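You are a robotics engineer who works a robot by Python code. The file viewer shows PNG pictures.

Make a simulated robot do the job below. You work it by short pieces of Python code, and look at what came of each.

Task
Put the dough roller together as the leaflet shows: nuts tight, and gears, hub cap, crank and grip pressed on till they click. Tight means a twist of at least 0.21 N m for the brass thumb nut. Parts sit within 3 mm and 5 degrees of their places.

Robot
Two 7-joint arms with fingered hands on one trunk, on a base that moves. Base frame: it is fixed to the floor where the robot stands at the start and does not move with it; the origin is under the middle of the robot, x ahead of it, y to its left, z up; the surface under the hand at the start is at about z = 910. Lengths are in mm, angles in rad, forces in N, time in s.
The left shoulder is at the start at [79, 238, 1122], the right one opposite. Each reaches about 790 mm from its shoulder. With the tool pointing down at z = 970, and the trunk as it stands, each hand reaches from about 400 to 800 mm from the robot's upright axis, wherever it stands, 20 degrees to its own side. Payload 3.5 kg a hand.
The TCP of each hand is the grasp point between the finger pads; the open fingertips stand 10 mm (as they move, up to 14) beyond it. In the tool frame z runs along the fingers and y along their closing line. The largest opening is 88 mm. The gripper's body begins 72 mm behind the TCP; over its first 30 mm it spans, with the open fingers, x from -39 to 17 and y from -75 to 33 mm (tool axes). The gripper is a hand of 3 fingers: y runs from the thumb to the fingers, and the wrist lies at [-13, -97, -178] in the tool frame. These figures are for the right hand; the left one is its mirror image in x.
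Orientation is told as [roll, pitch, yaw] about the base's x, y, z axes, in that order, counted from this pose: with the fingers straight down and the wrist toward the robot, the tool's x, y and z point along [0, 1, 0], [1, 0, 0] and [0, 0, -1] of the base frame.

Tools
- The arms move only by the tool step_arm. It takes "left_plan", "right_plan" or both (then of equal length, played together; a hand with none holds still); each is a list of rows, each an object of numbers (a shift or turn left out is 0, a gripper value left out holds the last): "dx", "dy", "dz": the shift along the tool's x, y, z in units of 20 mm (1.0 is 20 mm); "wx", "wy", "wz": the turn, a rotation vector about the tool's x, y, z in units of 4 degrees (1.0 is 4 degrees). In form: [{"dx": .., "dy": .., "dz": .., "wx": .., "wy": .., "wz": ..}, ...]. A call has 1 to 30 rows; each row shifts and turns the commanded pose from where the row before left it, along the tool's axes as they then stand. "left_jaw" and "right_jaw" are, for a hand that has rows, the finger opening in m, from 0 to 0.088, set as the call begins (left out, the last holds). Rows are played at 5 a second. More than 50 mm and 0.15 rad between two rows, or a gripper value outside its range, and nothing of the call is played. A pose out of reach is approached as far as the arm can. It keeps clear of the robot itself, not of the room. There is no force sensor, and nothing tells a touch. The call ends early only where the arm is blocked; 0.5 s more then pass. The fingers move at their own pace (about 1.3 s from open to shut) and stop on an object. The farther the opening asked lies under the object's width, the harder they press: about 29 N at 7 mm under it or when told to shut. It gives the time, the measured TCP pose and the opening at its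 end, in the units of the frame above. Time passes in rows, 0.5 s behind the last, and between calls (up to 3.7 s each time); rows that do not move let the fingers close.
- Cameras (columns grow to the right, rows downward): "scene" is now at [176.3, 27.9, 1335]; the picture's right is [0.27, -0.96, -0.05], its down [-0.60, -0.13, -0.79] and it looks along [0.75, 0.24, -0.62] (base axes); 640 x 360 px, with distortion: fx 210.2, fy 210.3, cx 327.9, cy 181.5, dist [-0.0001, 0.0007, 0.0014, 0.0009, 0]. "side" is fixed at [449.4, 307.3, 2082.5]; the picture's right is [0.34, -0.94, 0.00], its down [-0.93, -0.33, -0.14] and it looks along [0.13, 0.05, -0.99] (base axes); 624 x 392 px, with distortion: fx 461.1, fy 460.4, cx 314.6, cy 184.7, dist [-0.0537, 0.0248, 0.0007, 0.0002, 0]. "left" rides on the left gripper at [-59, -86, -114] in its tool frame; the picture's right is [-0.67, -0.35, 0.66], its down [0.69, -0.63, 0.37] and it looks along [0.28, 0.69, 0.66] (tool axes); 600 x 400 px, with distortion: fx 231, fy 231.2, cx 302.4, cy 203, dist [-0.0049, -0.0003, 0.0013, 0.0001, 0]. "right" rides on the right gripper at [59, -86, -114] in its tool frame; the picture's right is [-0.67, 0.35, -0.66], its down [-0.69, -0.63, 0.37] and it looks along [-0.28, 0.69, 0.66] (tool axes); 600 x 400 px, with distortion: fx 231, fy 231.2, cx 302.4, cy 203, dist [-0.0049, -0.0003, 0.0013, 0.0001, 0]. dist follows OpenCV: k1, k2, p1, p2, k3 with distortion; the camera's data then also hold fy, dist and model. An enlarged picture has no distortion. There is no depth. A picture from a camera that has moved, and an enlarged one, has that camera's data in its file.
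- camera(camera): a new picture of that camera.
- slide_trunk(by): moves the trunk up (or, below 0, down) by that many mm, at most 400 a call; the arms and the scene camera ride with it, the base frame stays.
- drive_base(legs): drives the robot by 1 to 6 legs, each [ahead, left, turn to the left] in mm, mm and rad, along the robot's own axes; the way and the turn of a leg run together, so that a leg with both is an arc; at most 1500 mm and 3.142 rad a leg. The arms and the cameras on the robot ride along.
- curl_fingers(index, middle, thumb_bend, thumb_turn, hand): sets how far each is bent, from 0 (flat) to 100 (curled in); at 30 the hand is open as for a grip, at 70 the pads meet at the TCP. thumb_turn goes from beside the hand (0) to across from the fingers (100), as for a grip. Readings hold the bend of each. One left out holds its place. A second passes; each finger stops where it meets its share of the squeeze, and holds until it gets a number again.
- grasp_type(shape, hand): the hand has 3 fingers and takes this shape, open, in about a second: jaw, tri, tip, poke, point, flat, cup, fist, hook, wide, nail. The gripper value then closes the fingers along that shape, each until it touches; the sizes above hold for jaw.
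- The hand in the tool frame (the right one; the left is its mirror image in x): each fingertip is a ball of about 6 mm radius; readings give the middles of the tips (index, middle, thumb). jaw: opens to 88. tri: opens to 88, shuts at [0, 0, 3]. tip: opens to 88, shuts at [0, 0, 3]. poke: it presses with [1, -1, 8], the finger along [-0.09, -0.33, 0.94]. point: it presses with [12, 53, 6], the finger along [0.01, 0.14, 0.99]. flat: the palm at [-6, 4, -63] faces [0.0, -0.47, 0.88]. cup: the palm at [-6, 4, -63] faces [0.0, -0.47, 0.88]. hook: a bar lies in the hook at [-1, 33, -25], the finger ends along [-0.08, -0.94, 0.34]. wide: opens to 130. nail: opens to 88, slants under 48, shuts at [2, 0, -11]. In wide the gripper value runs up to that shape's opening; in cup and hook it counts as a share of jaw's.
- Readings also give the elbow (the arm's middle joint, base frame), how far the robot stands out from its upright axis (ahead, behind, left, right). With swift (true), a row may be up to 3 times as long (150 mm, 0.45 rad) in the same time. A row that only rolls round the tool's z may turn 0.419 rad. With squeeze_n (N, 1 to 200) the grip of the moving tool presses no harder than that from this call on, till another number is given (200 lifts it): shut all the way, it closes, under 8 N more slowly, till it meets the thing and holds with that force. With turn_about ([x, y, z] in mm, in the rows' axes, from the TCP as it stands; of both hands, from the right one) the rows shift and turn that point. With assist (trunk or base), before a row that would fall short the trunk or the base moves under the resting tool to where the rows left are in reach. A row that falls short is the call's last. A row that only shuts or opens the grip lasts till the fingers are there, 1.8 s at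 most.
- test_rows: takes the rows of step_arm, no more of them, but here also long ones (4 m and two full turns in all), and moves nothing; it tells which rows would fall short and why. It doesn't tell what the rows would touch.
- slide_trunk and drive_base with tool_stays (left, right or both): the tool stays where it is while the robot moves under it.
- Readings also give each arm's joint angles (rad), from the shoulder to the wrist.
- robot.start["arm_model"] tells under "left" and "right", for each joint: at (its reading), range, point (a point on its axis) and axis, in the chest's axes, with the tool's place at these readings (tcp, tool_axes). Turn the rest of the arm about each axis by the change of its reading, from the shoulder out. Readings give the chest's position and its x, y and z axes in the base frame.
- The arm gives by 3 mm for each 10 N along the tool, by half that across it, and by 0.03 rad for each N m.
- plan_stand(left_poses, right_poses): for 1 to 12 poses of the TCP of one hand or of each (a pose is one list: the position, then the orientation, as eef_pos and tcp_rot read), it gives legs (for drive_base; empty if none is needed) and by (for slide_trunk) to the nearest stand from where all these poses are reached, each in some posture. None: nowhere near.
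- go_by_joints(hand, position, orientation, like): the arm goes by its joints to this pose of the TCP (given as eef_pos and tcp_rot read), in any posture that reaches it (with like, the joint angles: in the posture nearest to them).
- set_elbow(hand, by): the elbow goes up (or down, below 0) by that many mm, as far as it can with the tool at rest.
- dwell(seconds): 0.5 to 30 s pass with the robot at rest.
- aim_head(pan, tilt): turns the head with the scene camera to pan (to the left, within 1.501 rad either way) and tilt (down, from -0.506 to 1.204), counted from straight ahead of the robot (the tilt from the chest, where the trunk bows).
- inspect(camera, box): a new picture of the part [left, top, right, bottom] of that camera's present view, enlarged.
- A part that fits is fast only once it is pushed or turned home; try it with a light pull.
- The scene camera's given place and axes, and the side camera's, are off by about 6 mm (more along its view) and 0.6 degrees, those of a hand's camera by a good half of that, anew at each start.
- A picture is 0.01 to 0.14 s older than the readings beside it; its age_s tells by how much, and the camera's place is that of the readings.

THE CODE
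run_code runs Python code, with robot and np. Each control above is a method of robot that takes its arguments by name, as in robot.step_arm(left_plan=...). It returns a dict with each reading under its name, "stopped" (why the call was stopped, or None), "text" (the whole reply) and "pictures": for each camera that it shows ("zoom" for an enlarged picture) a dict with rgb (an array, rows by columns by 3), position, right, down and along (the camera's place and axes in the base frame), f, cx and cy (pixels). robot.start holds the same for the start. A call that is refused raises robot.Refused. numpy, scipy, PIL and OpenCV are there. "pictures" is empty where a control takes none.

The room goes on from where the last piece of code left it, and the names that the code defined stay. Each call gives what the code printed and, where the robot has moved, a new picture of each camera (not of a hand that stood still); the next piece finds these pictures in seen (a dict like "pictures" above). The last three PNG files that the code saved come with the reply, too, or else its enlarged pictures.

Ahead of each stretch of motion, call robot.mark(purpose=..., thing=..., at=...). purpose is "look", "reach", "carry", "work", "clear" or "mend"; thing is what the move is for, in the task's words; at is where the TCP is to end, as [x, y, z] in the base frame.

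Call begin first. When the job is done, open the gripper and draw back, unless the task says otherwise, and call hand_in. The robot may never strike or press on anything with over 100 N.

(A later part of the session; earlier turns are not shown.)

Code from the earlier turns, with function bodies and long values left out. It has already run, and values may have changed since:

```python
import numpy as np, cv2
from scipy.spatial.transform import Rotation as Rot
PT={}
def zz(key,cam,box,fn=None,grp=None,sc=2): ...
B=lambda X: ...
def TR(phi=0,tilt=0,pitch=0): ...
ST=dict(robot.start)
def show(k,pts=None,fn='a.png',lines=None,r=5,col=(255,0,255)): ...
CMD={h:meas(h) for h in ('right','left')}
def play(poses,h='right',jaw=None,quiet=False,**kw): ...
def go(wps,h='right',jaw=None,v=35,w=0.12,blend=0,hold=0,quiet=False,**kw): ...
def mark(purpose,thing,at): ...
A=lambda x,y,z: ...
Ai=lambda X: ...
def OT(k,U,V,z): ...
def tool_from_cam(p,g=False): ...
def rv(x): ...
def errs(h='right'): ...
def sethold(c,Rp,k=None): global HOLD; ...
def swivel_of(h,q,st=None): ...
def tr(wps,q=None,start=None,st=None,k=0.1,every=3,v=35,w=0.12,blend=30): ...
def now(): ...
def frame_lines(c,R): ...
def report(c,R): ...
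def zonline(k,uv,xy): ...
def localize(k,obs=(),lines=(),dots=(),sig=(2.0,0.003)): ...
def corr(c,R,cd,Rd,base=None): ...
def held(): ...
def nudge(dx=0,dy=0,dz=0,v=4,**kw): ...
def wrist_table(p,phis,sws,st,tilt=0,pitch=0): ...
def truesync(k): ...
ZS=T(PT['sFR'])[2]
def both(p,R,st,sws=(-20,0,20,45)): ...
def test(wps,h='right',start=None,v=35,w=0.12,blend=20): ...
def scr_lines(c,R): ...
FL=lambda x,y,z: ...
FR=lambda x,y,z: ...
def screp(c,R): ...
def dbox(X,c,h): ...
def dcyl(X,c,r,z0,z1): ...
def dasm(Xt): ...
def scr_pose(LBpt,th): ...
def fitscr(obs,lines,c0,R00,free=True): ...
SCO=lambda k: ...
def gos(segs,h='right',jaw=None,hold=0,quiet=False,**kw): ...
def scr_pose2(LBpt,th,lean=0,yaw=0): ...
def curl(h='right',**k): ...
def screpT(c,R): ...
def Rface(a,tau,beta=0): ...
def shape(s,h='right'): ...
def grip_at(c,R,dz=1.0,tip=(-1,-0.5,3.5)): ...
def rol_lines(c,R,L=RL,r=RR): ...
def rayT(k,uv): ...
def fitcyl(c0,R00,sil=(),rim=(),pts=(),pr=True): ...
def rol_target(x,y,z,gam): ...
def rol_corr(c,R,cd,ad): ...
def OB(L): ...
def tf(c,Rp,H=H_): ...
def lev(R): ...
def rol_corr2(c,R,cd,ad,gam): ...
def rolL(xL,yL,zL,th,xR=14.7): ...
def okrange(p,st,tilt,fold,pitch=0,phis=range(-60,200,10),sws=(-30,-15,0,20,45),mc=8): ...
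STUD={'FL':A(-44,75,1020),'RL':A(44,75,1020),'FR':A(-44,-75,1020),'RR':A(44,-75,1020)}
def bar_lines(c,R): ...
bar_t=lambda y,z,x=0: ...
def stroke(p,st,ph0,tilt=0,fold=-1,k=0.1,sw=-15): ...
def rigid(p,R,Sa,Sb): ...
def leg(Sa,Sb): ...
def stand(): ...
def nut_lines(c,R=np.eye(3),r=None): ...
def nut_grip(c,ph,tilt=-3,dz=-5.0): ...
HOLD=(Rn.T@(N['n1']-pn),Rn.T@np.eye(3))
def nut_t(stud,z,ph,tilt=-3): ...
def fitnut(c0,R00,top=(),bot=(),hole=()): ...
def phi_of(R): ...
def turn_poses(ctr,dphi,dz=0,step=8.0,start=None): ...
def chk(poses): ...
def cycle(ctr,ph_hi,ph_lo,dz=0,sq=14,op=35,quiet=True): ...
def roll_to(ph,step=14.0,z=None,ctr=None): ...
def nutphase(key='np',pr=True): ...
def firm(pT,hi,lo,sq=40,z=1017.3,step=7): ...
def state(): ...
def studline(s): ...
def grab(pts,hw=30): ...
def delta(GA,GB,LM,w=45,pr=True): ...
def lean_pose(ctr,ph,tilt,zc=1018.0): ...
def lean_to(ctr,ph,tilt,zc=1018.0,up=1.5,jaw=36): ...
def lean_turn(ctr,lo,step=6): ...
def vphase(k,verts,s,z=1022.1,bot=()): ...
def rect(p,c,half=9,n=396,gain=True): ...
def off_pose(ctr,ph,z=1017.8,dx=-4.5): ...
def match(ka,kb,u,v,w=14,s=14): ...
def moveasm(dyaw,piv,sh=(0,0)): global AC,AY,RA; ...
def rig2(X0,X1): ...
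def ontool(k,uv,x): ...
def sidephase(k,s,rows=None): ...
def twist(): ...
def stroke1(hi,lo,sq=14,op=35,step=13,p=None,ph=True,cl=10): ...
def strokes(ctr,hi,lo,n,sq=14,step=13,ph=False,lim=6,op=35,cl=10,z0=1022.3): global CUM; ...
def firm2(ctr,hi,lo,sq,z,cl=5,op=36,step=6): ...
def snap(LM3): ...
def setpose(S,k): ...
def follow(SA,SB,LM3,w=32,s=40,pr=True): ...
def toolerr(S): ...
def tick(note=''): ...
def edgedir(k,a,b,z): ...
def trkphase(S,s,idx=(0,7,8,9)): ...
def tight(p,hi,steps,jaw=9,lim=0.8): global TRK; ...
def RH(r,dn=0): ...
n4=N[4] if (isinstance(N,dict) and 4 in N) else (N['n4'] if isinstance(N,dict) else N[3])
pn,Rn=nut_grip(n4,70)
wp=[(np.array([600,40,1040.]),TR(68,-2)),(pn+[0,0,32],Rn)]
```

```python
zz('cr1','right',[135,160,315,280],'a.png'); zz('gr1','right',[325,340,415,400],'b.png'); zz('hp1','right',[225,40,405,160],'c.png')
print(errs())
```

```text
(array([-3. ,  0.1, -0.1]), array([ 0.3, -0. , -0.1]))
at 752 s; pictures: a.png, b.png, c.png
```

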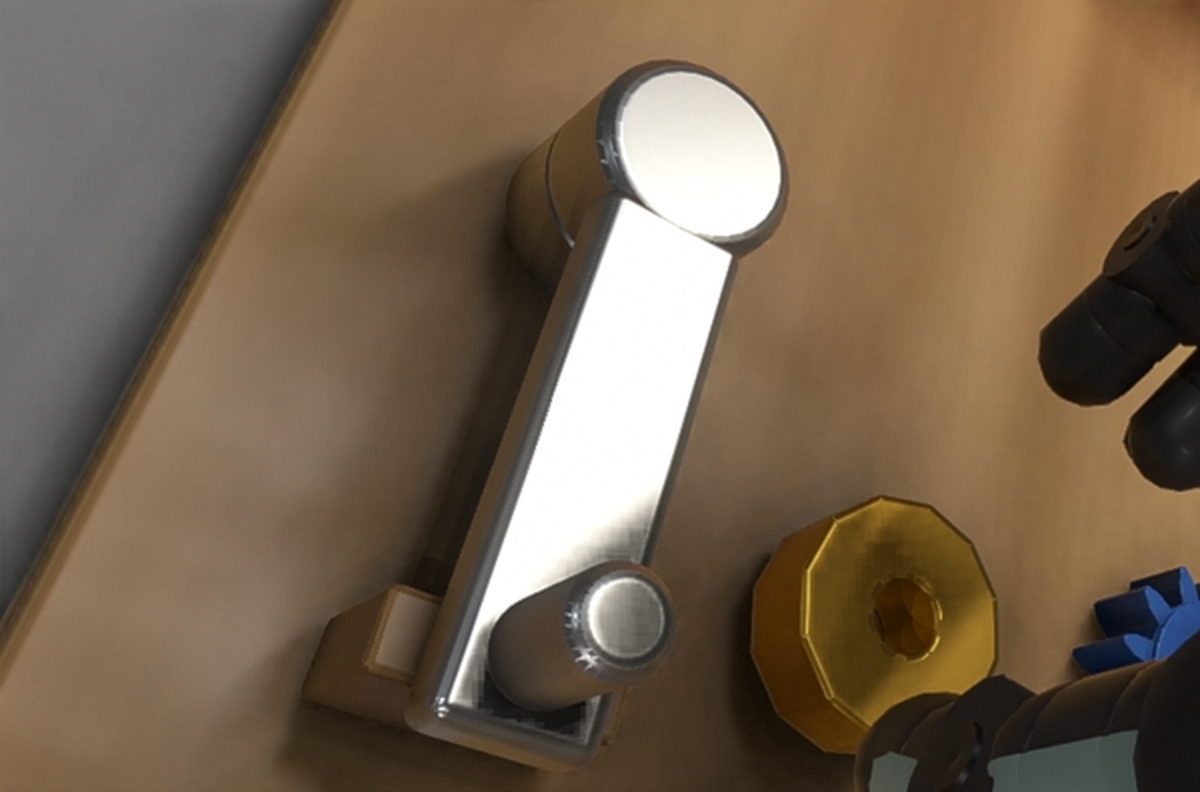

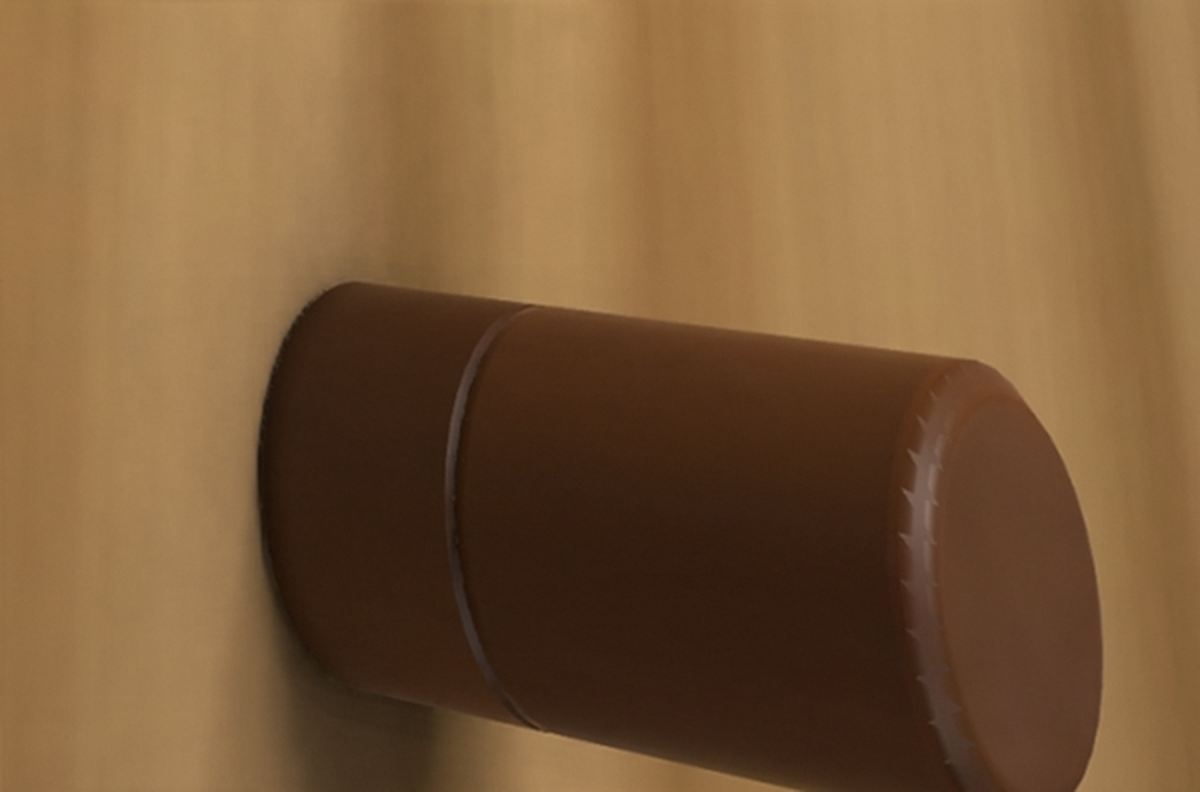

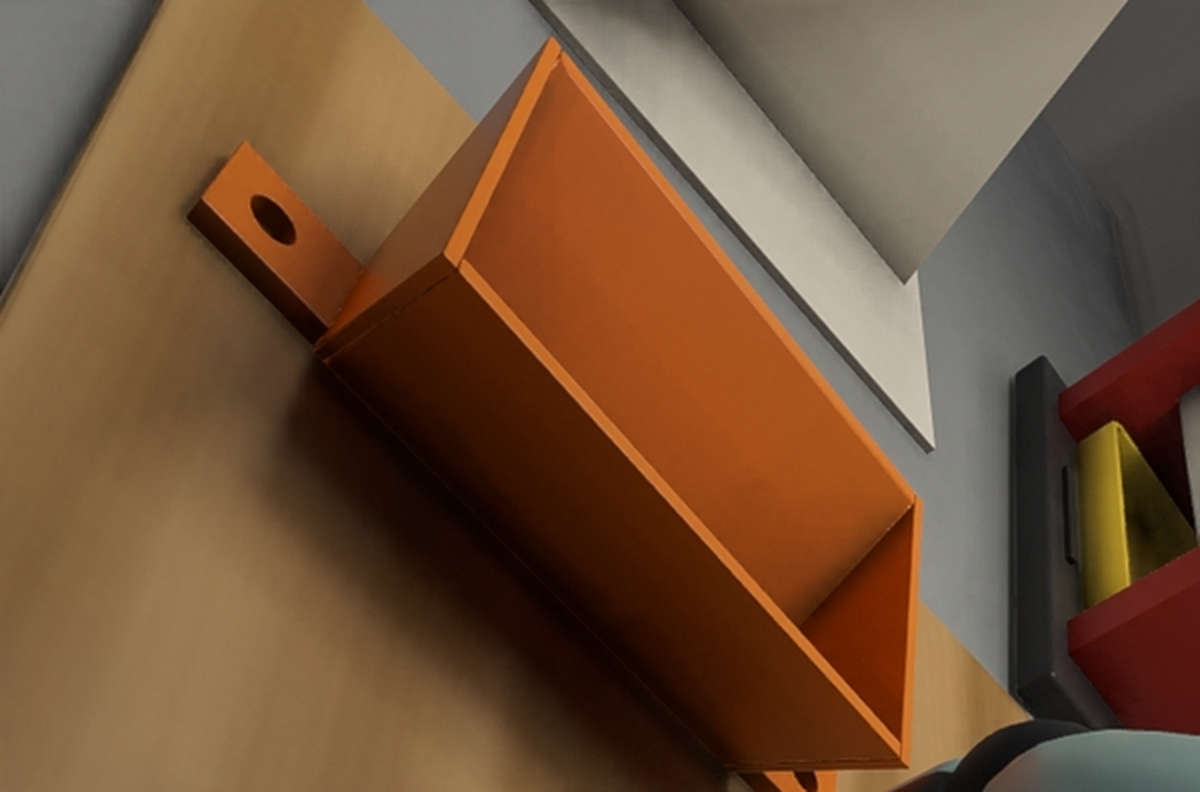

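```python
go([(pn+[2.0,0,0],Rn)],v=12,hold=1)
zz('n4c','right',[240,200,345,270],'a.png'); show('n4c',None,'a.png',nut_lines(n4))
print(now()[0]-pn)
```

```text
t=752.7 right cmd [518.  -54.  931.4] err [ 0.7 -1.4 -1.3] [0.15, -0.07, 0.02] eeferr [-1.5 -3.  -1.7] w 35.3 elb [ 235. -157.  963.] q [-0.56, 0.63, 1.25, 2.16, 2.48, -2.17, -0.13] 
[ 2.7 -1.4 -1.3]
at 753 s; pictures: scene, right, side, a.png
```

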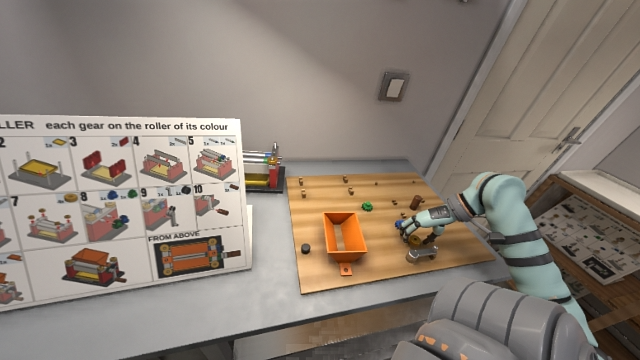

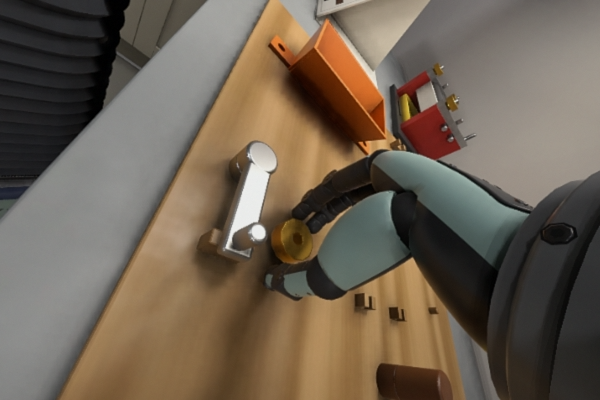

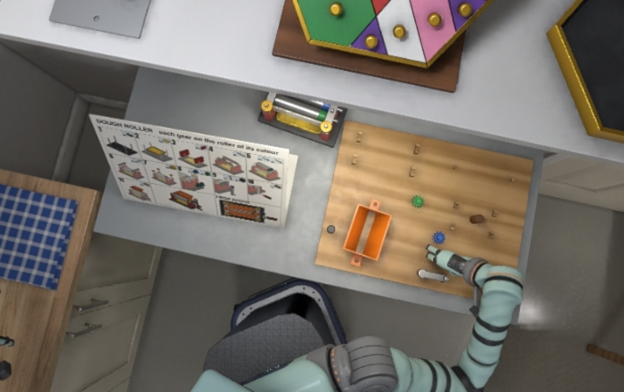

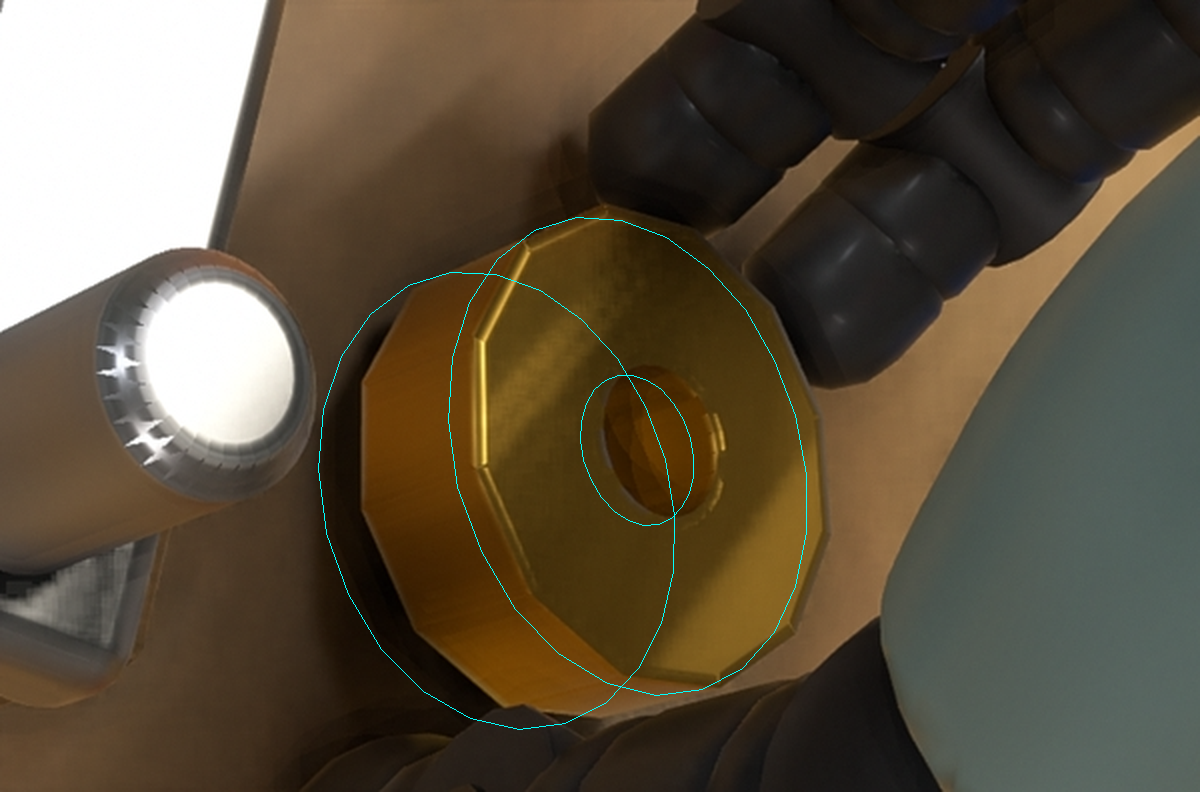

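```python
localize('n4c',obs=[('n4c',(661,441),n4)])
print(tool_from_cam('n4c',True)[0]-pn)
play([(pn+[0.3,0.7,0.5],Rn)]*4,jaw=12,squeeze_n=10); print(ST['right_fingertips'])
zz('n4d','right',[240,200,345,270],'a.png'); show('n4d',None,'a.png',nut_lines(n4))
```

```text
loc [-0.7 -0.5 -0.9] [-0.01, 0.02, -0.0] res [-0.  0.]
[ 1.9 -1.9 -2.2]
t=754.0 right cmd [516.3 -53.3 931.9] err [-0.2 -0.9 -0.6] [0.23, 0.07, -0.16] eeferr [-2.5 -2.8 -1.1] w 22.3 elb [ 238. -156.  961.] q [-0.57, 0.63, 1.25, 2.17, 2.48, -2.17, -0.13] 
[[6.4, 17.9, 3.0], [-9.3, 17.2, 3.4], [-0.4, -15.9, 1.8]]
at 754 s; pictures: scene, right, side, a.png
```

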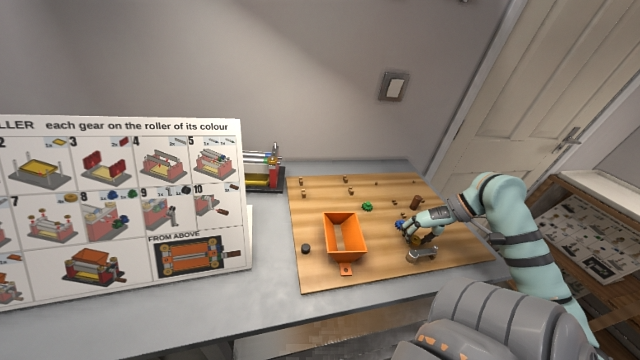

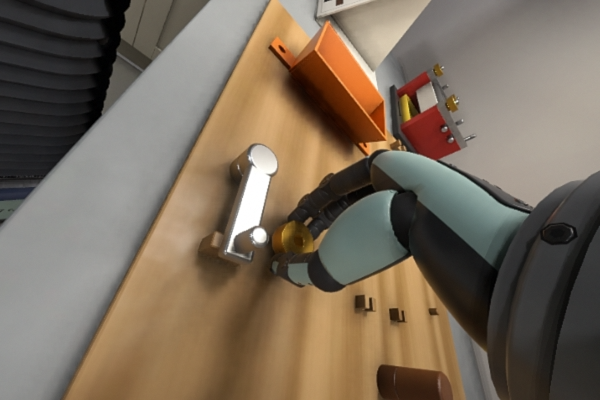

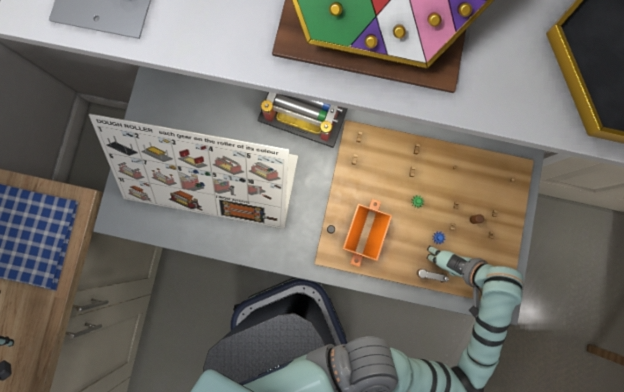

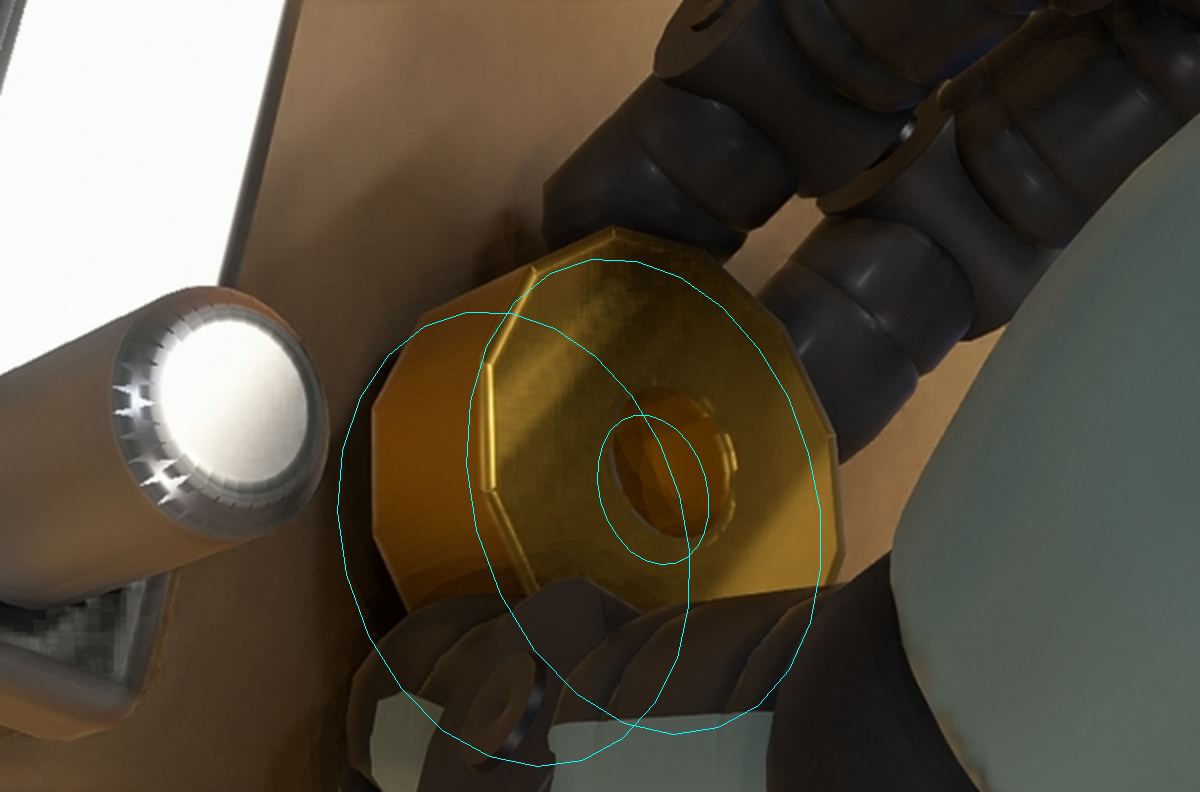

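```python
localize('n4d',obs=[('n4d',(671,462),n4)])
sethold(n4,np.eye(3),'n4d'); print(HOLD[0])
ph,Rh=nut_t(STUD['RR'],1046,75)
wp=[(CMD['right'][0]+[0,0,40],Rn),(np.array([600,40,1045.]),TR(71,-3)),(np.array([790,205,1058.]),TR(74,-3)),(ph+[0,0,6],Rh)]
test(wp); q=tr(wp,every=2)
for a in (75,40,0,-40,-55):
    q=tr([(np.r_[STUD['RR'][:2],1022],TR(a))],q=q,start=(np.r_[STUD['RR'][:2],1022],TR(min(75,a+35))),every=0)
```

```text
loc [-0.2 -1.4 -0.9] [-0.03, 0.01, -0.02] res [-0.  0.]
[-0.7  1.6 -3.1]
17 rows: every row is in reach | hand clr 36
    k 0.0 e0.00 st0.45 c36 [1.3, 1.2, -0.5, 0.9, 2.1, -1.7, -0.2]
    k 0.1 e0.00 st0.52 c36 [1.3, 1.1, -0.5, 0.9, 2.1, -1.7, -0.2]
    k 0.3 e0.00 st0.40 c36 [1.3, 1.1, -0.4, 0.9, 2.1, -1.8, -0.2]
   0 [516. -53. 948.] [-0.61, 0.69, 1.27, 2.18, 2.5, -2.12, -0.12] e 0.0 sw -37 elb [ 242. -169.  978.] clr 53
   2 [541. -26. 993.] [-0.63, 0.88, 1.29, 2.17, 2.53, -2.01, -0.02] e 0.0 sw -33 elb [ 280. -189. 1017.] clr 80
   4 [ 579.   17. 1027.] [-0.55, 1.09, 1.23, 2.12, 2.49, -1.92, 0.08] e 0.0 sw -31 elb [ 338. -191. 1049.] clr 66
   6 [ 622.   59. 1047.] [-0.42, 1.28, 1.08, 2.01, 2.43, -1.82, 0.12] e 0.0 sw -27 elb [ 394. -178. 1078.] clr 78
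   8 [ 672.  103. 1050.] [-0.22, 1.46, 0.8, 1.86, 2.36, -1.68, 0.05] e 0.0 sw -20 elb [ 443. -154. 1108.] clr 108
   10 [ 722.  146. 1053.] [0.08, 1.68, 0.34, 1.68, 2.39, -1.45, -0.11] e 0.0 sw -6 elb [ 480. -122. 1160.] clr 135
   12 [ 772.  189. 1057.] [0.81, 1.57, -0.3, 1.48, 2.32, -1.54, -0.09] e 0.0 sw -12 elb [ 531.  -71. 1148.] clr 115
   14 [ 818.  236. 1054.] [1.1, 1.32, -0.43, 1.21, 2.19, -1.69, -0.09] e 0.0 sw -23 elb [ 571.   -3. 1127.] clr 69
   16 [ 851.  273. 1049.] [1.28, 1.15, -0.48, 0.94, 2.09, -1.74, -0.17] e 0.0 sw -31 elb [ 589.   57. 1127.] clr 36
   maxerr 0.0 maxstep 0.51 minclr 36
   0 [ 852.  274. 1022.] [1.25, 1.11, -0.46, 0.88, 2.09, -1.73, -0.21] e 0.0 sw -31 elb [ 589.   63. 1116.] clr 31
   maxerr 0.0 maxstep 0 minclr 31
   6 [ 852.  274. 1022.] [1.15, 1.24, -0.55, 1.26, 1.72, -1.49, 0.55] e 0.0 sw -20 elb [ 579.   22. 1115.] clr 24
   maxerr 0.0 maxstep 0.14 minclr 24
   6 [ 852.  274. 1022.] [1.28, 1.22, -0.77, 1.37, 1.5, -1.76, 1.52] e 0.0 sw -13 elb [ 585.   40. 1132.] clr 20
   maxerr 0.0 maxstep 0.15 minclr 19
   6 [ 852.  274. 1022.] [1.5, 1.07, -1.02, 1.14, 1.67, -2.24, 2.37] e 0.0 sw -7 elb [ 594.  104. 1152.] clr 33
   maxerr 0.0 maxstep 0.13 minclr 21
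   6 [ 852.  274. 1022.] [1.61, 0.99, -1.18, 0.95, 1.83, -2.35, 2.63] e 0.0 sw -2 elb [ 593.  136. 1166.] clr 38
   maxerr 0.0 maxstep 0.12 minclr 26
at 754 s; pictures: scene, side
```

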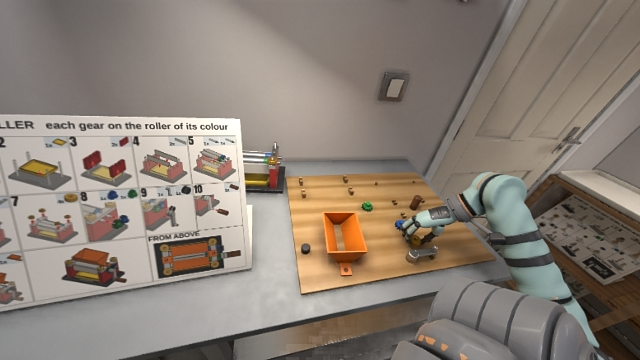

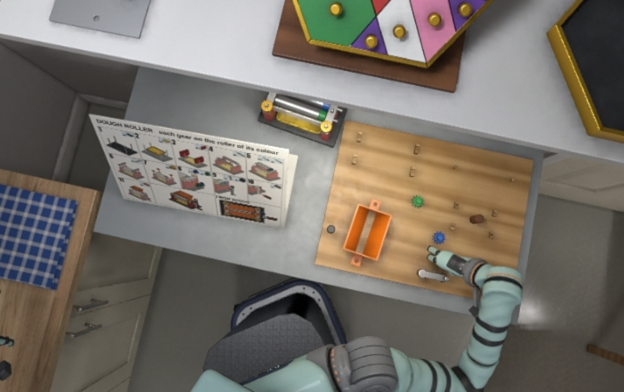

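```python
mark('carry','brass thumb nut',ph-[0,0,20])
wp=[(CMD['right'][0]+[0,0,40],Rn),(np.array([600,40,1045.]),TR(71,-3)),(np.array([790,205,1058.]),TR(74,-3)),(ph+[-6,-6,8],Rh),(ph,Rh)]
go(wp,v=33,blend=18,hold=4)
zz('r1','right',[235,195,340,265],'a.png'); zz('r1w','right',[170,70,410,230],'b.png')
p,R=now(); show('r1',None,'a.png',nut_lines(p+R@HOLD[0],R@HOLD[1])+[[B(x) for x in studline('RR')]])
show('r1w',{s:B(np.r_[STUD[s][:2],ZS]) for s in STUD}|{'pL':B(A(0.3,75,1019.6)),'pR':B(A(0.3,-75,1019.6))},'b.png')
```

```text
t=758.7 right cmd [ 851.1  272.6 1042.9] err [ 1.1 -0.8 -1.7] [-0.3, -0.04, 0.07] eeferr [ 0.1 -1.2 -2.4] w 21.2 elb [ 589.   53. 1123.] q [1.24, 1.16, -0.45, 0.98, 2.08, -1.73, -0.17]
at 759 s; pictures: scene, right, side, a.png, b.png
```

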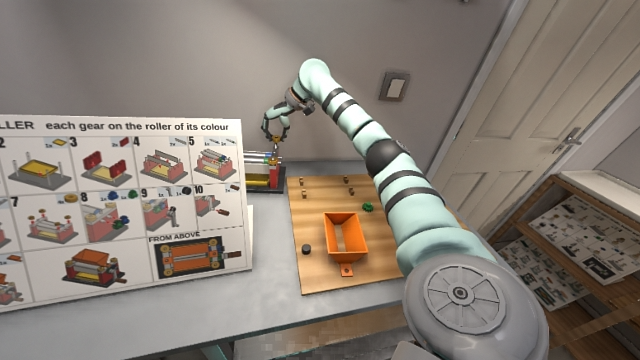

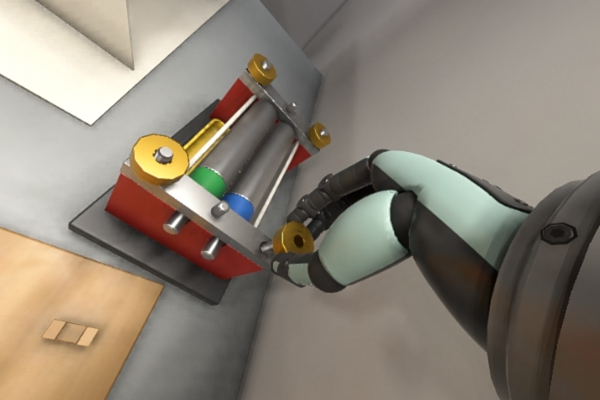

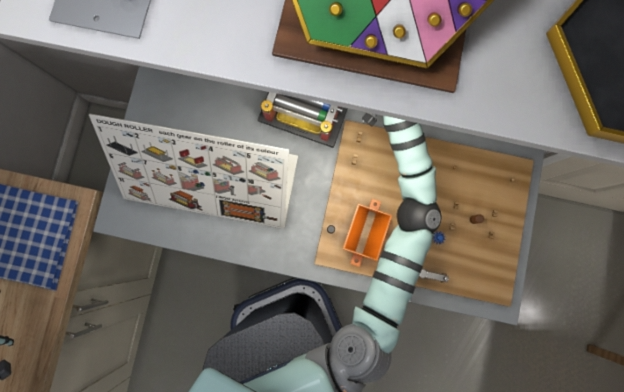

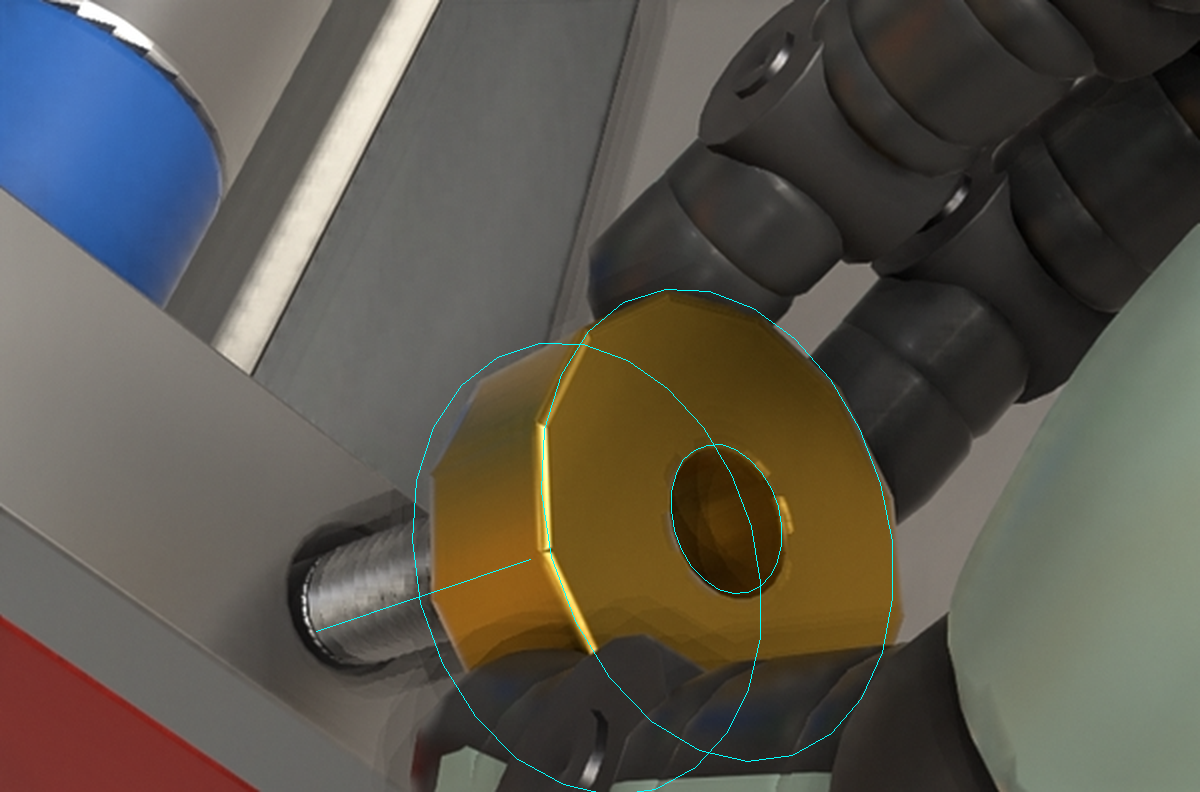

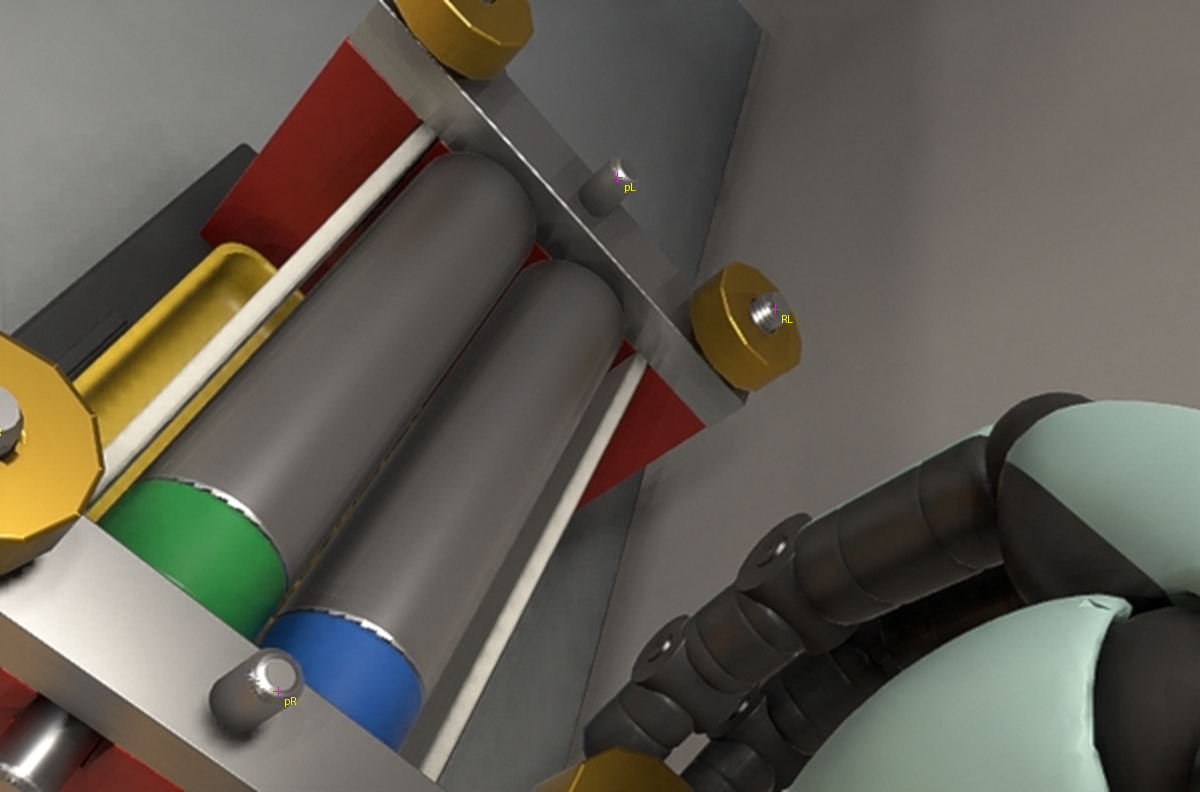

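```python
zz('r1a','right',[115,125,250,215],'a.png'); zz('r1b','right',[225,45,375,150],'b.png'); zz('r1c','right',[150,195,270,275],'c.png')
LM={s:B(np.r_[STUD[s][:2],ZS]) for s in STUD}|{'pL':B(A(0.3,75,1019.6)),'pR':B(A(0.3,-75,1019.6)),'ag':B(A(-14.6,-95.5,991.3)),'ab':B(A(14.2,-95.5,991.3))}
for k,f in (('r1a','a.png'),('r1b','b.png'),('r1c','c.png')): show(k,LM,f)
```

```text
at 759 s; pictures: a.png, b.png, c.png
```

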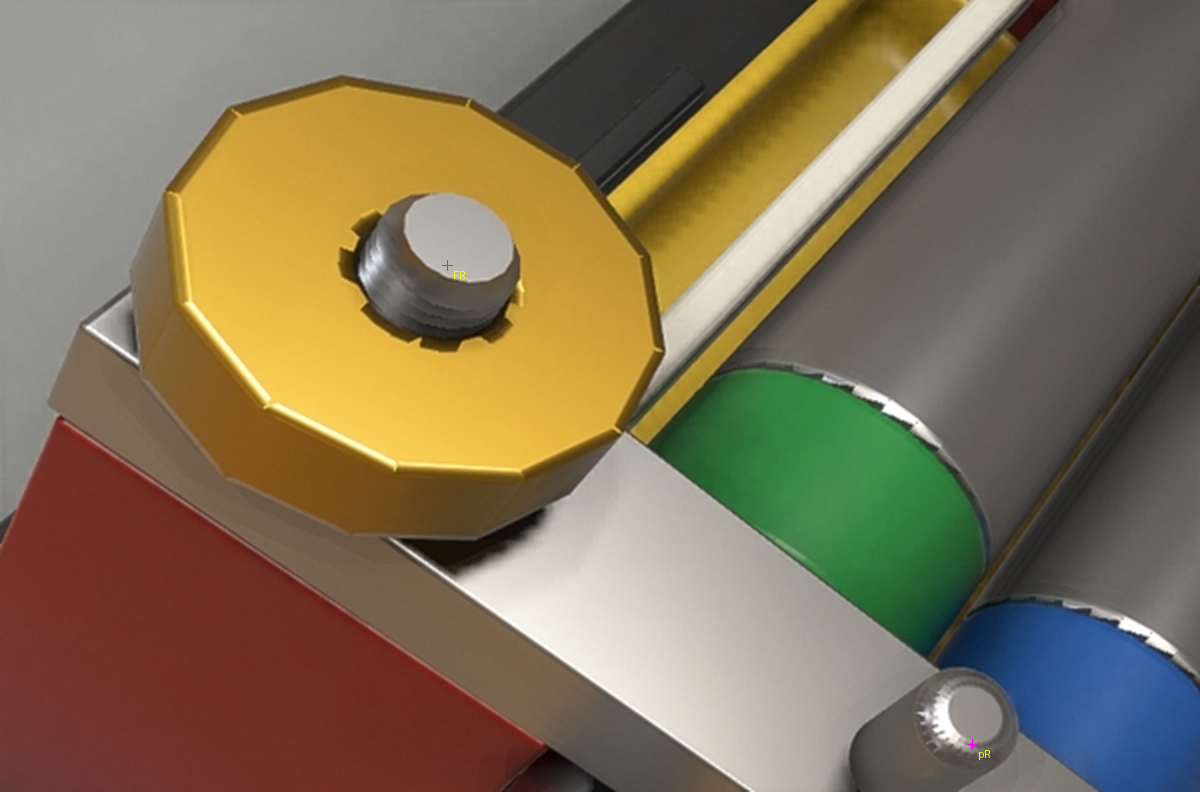

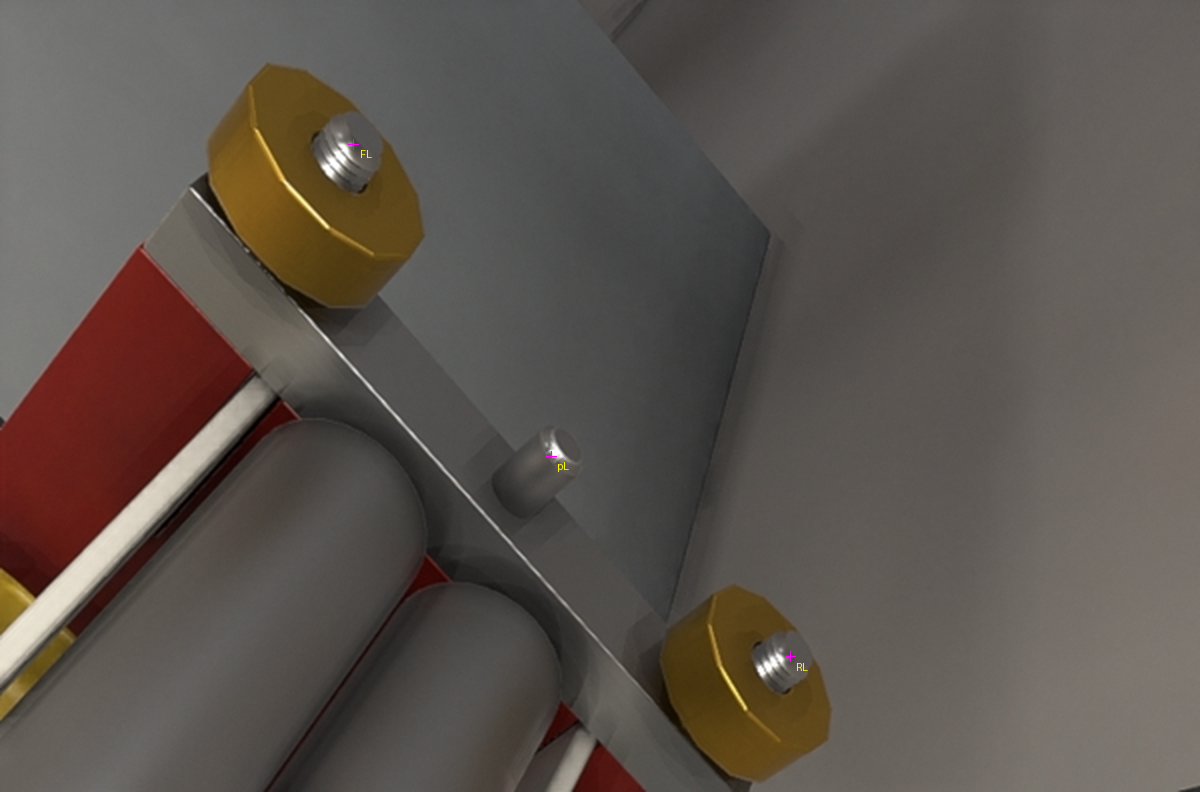

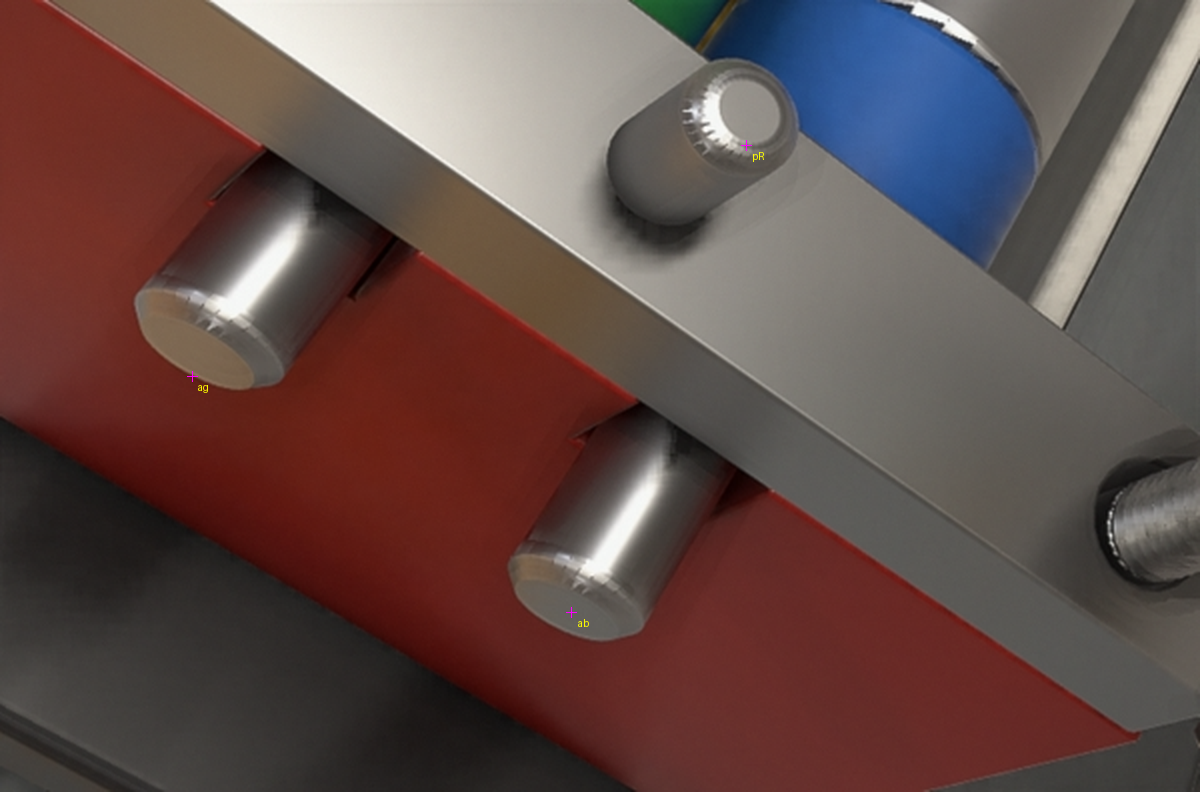

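```python
top=lambda s: np.r_[STUD[s][:2],ZS]
localize('r1',obs=[('r1a',(459,238),top('FR')),('r1b',(362,134),top('FL')),('r1b',(797,650),top('RL'))],lines=[('r1',(345,596),*studline('RR')),('r1',(425,571),*studline('RR'))],sig=(3,0.006))
print('pR',Ai(OT('r1c',750,111,1019.6)),'pL',Ai(OT('r1b',565,446,1019.6)),'ag',Ai(OT('r1c',197,350,991.3)),'ab',Ai(OT('r1c',571,610,991.3)))
p,R=tool_from_cam('r1',True); c0=p+R@HOLD[0]
c,Rn_=fitnut(c0,np.eye(3),top=[('r1',(668,293)),('r1',(587,336)),('r1',(541,424)),('r1',(548,552)),('r1',(593,652)),('r1',(892,495)),('r1',(903,615)),('r1',(838,385))],bot=[('r1',(431,474)),('r1',(431,595)),('r1',(482,378))],hole=[('r1',(729,521))])
print(c-top('RR'), np.degrees(Rot.from_matrix(Rn_).as_rotvec()), errs())
```

```text
loc [ 0.6 -1.4 -0.1] [-0.2, -0.08, 0.23] res [-0. -0.  1.  1. -1. -1. -1.  1.]
pR [  -0.1  -74.6 1019.6] pL [   1.    76.6 1019.6] ag [-14.6 -95.8 991.3] ab [ 14.8 -97.1 991.3]
cyl [853.55, 271.45, 1044.57, -1.78, 2.2] res [-0.1 -0.1  0.1  0.  -0.1  0.   0.   0.  -0.   0.   0.1  0.1  0.   0.1]
[ 1.4 -2.6 17. ] [-1.8 -2.2  0. ] (array([ 1.1, -0.8, -1.7]), array([-0.3, -0. ,  0.1]))
at 759 s; pictures: none, as the robot has not moved
```

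```python
sethold(c,Rn_,'r1')
pd,Rd=corr(c,Rn_,np.r_[STUD['RR'][:2],1041.0],rv([-0.3,-0.4,0]))
go([(pd+[0.3,-0.3,-0.5],Rd)],v=4,hold=3)
zz('r2','right',[235,195,340,265],'a.png'); zz('r2a','right',[105,115,240,205],'b.png'); zz('r2b','right',[225,40,375,145],'c.png')
p,R=now(); show('r2',None,'a.png',nut_lines(p+R@HOLD[0],R@HOLD[1])+[[B(x) for x in studline('RR')]])
```

```text
t=759.7 right cmd [ 849.9  275.  1038.9] err [ 1.4 -0.3 -2.7] [0.08, 0.03, 0.2] eeferr [ 0.2 -1.2 -3. ] w 21.2 elb [ 586.   55. 1120.] q [1.24, 1.14, -0.44, 0.95, 2.11, -1.74, -0.18]
at 760 s; pictures: scene, right, side, b.png, c.png, a.png
```

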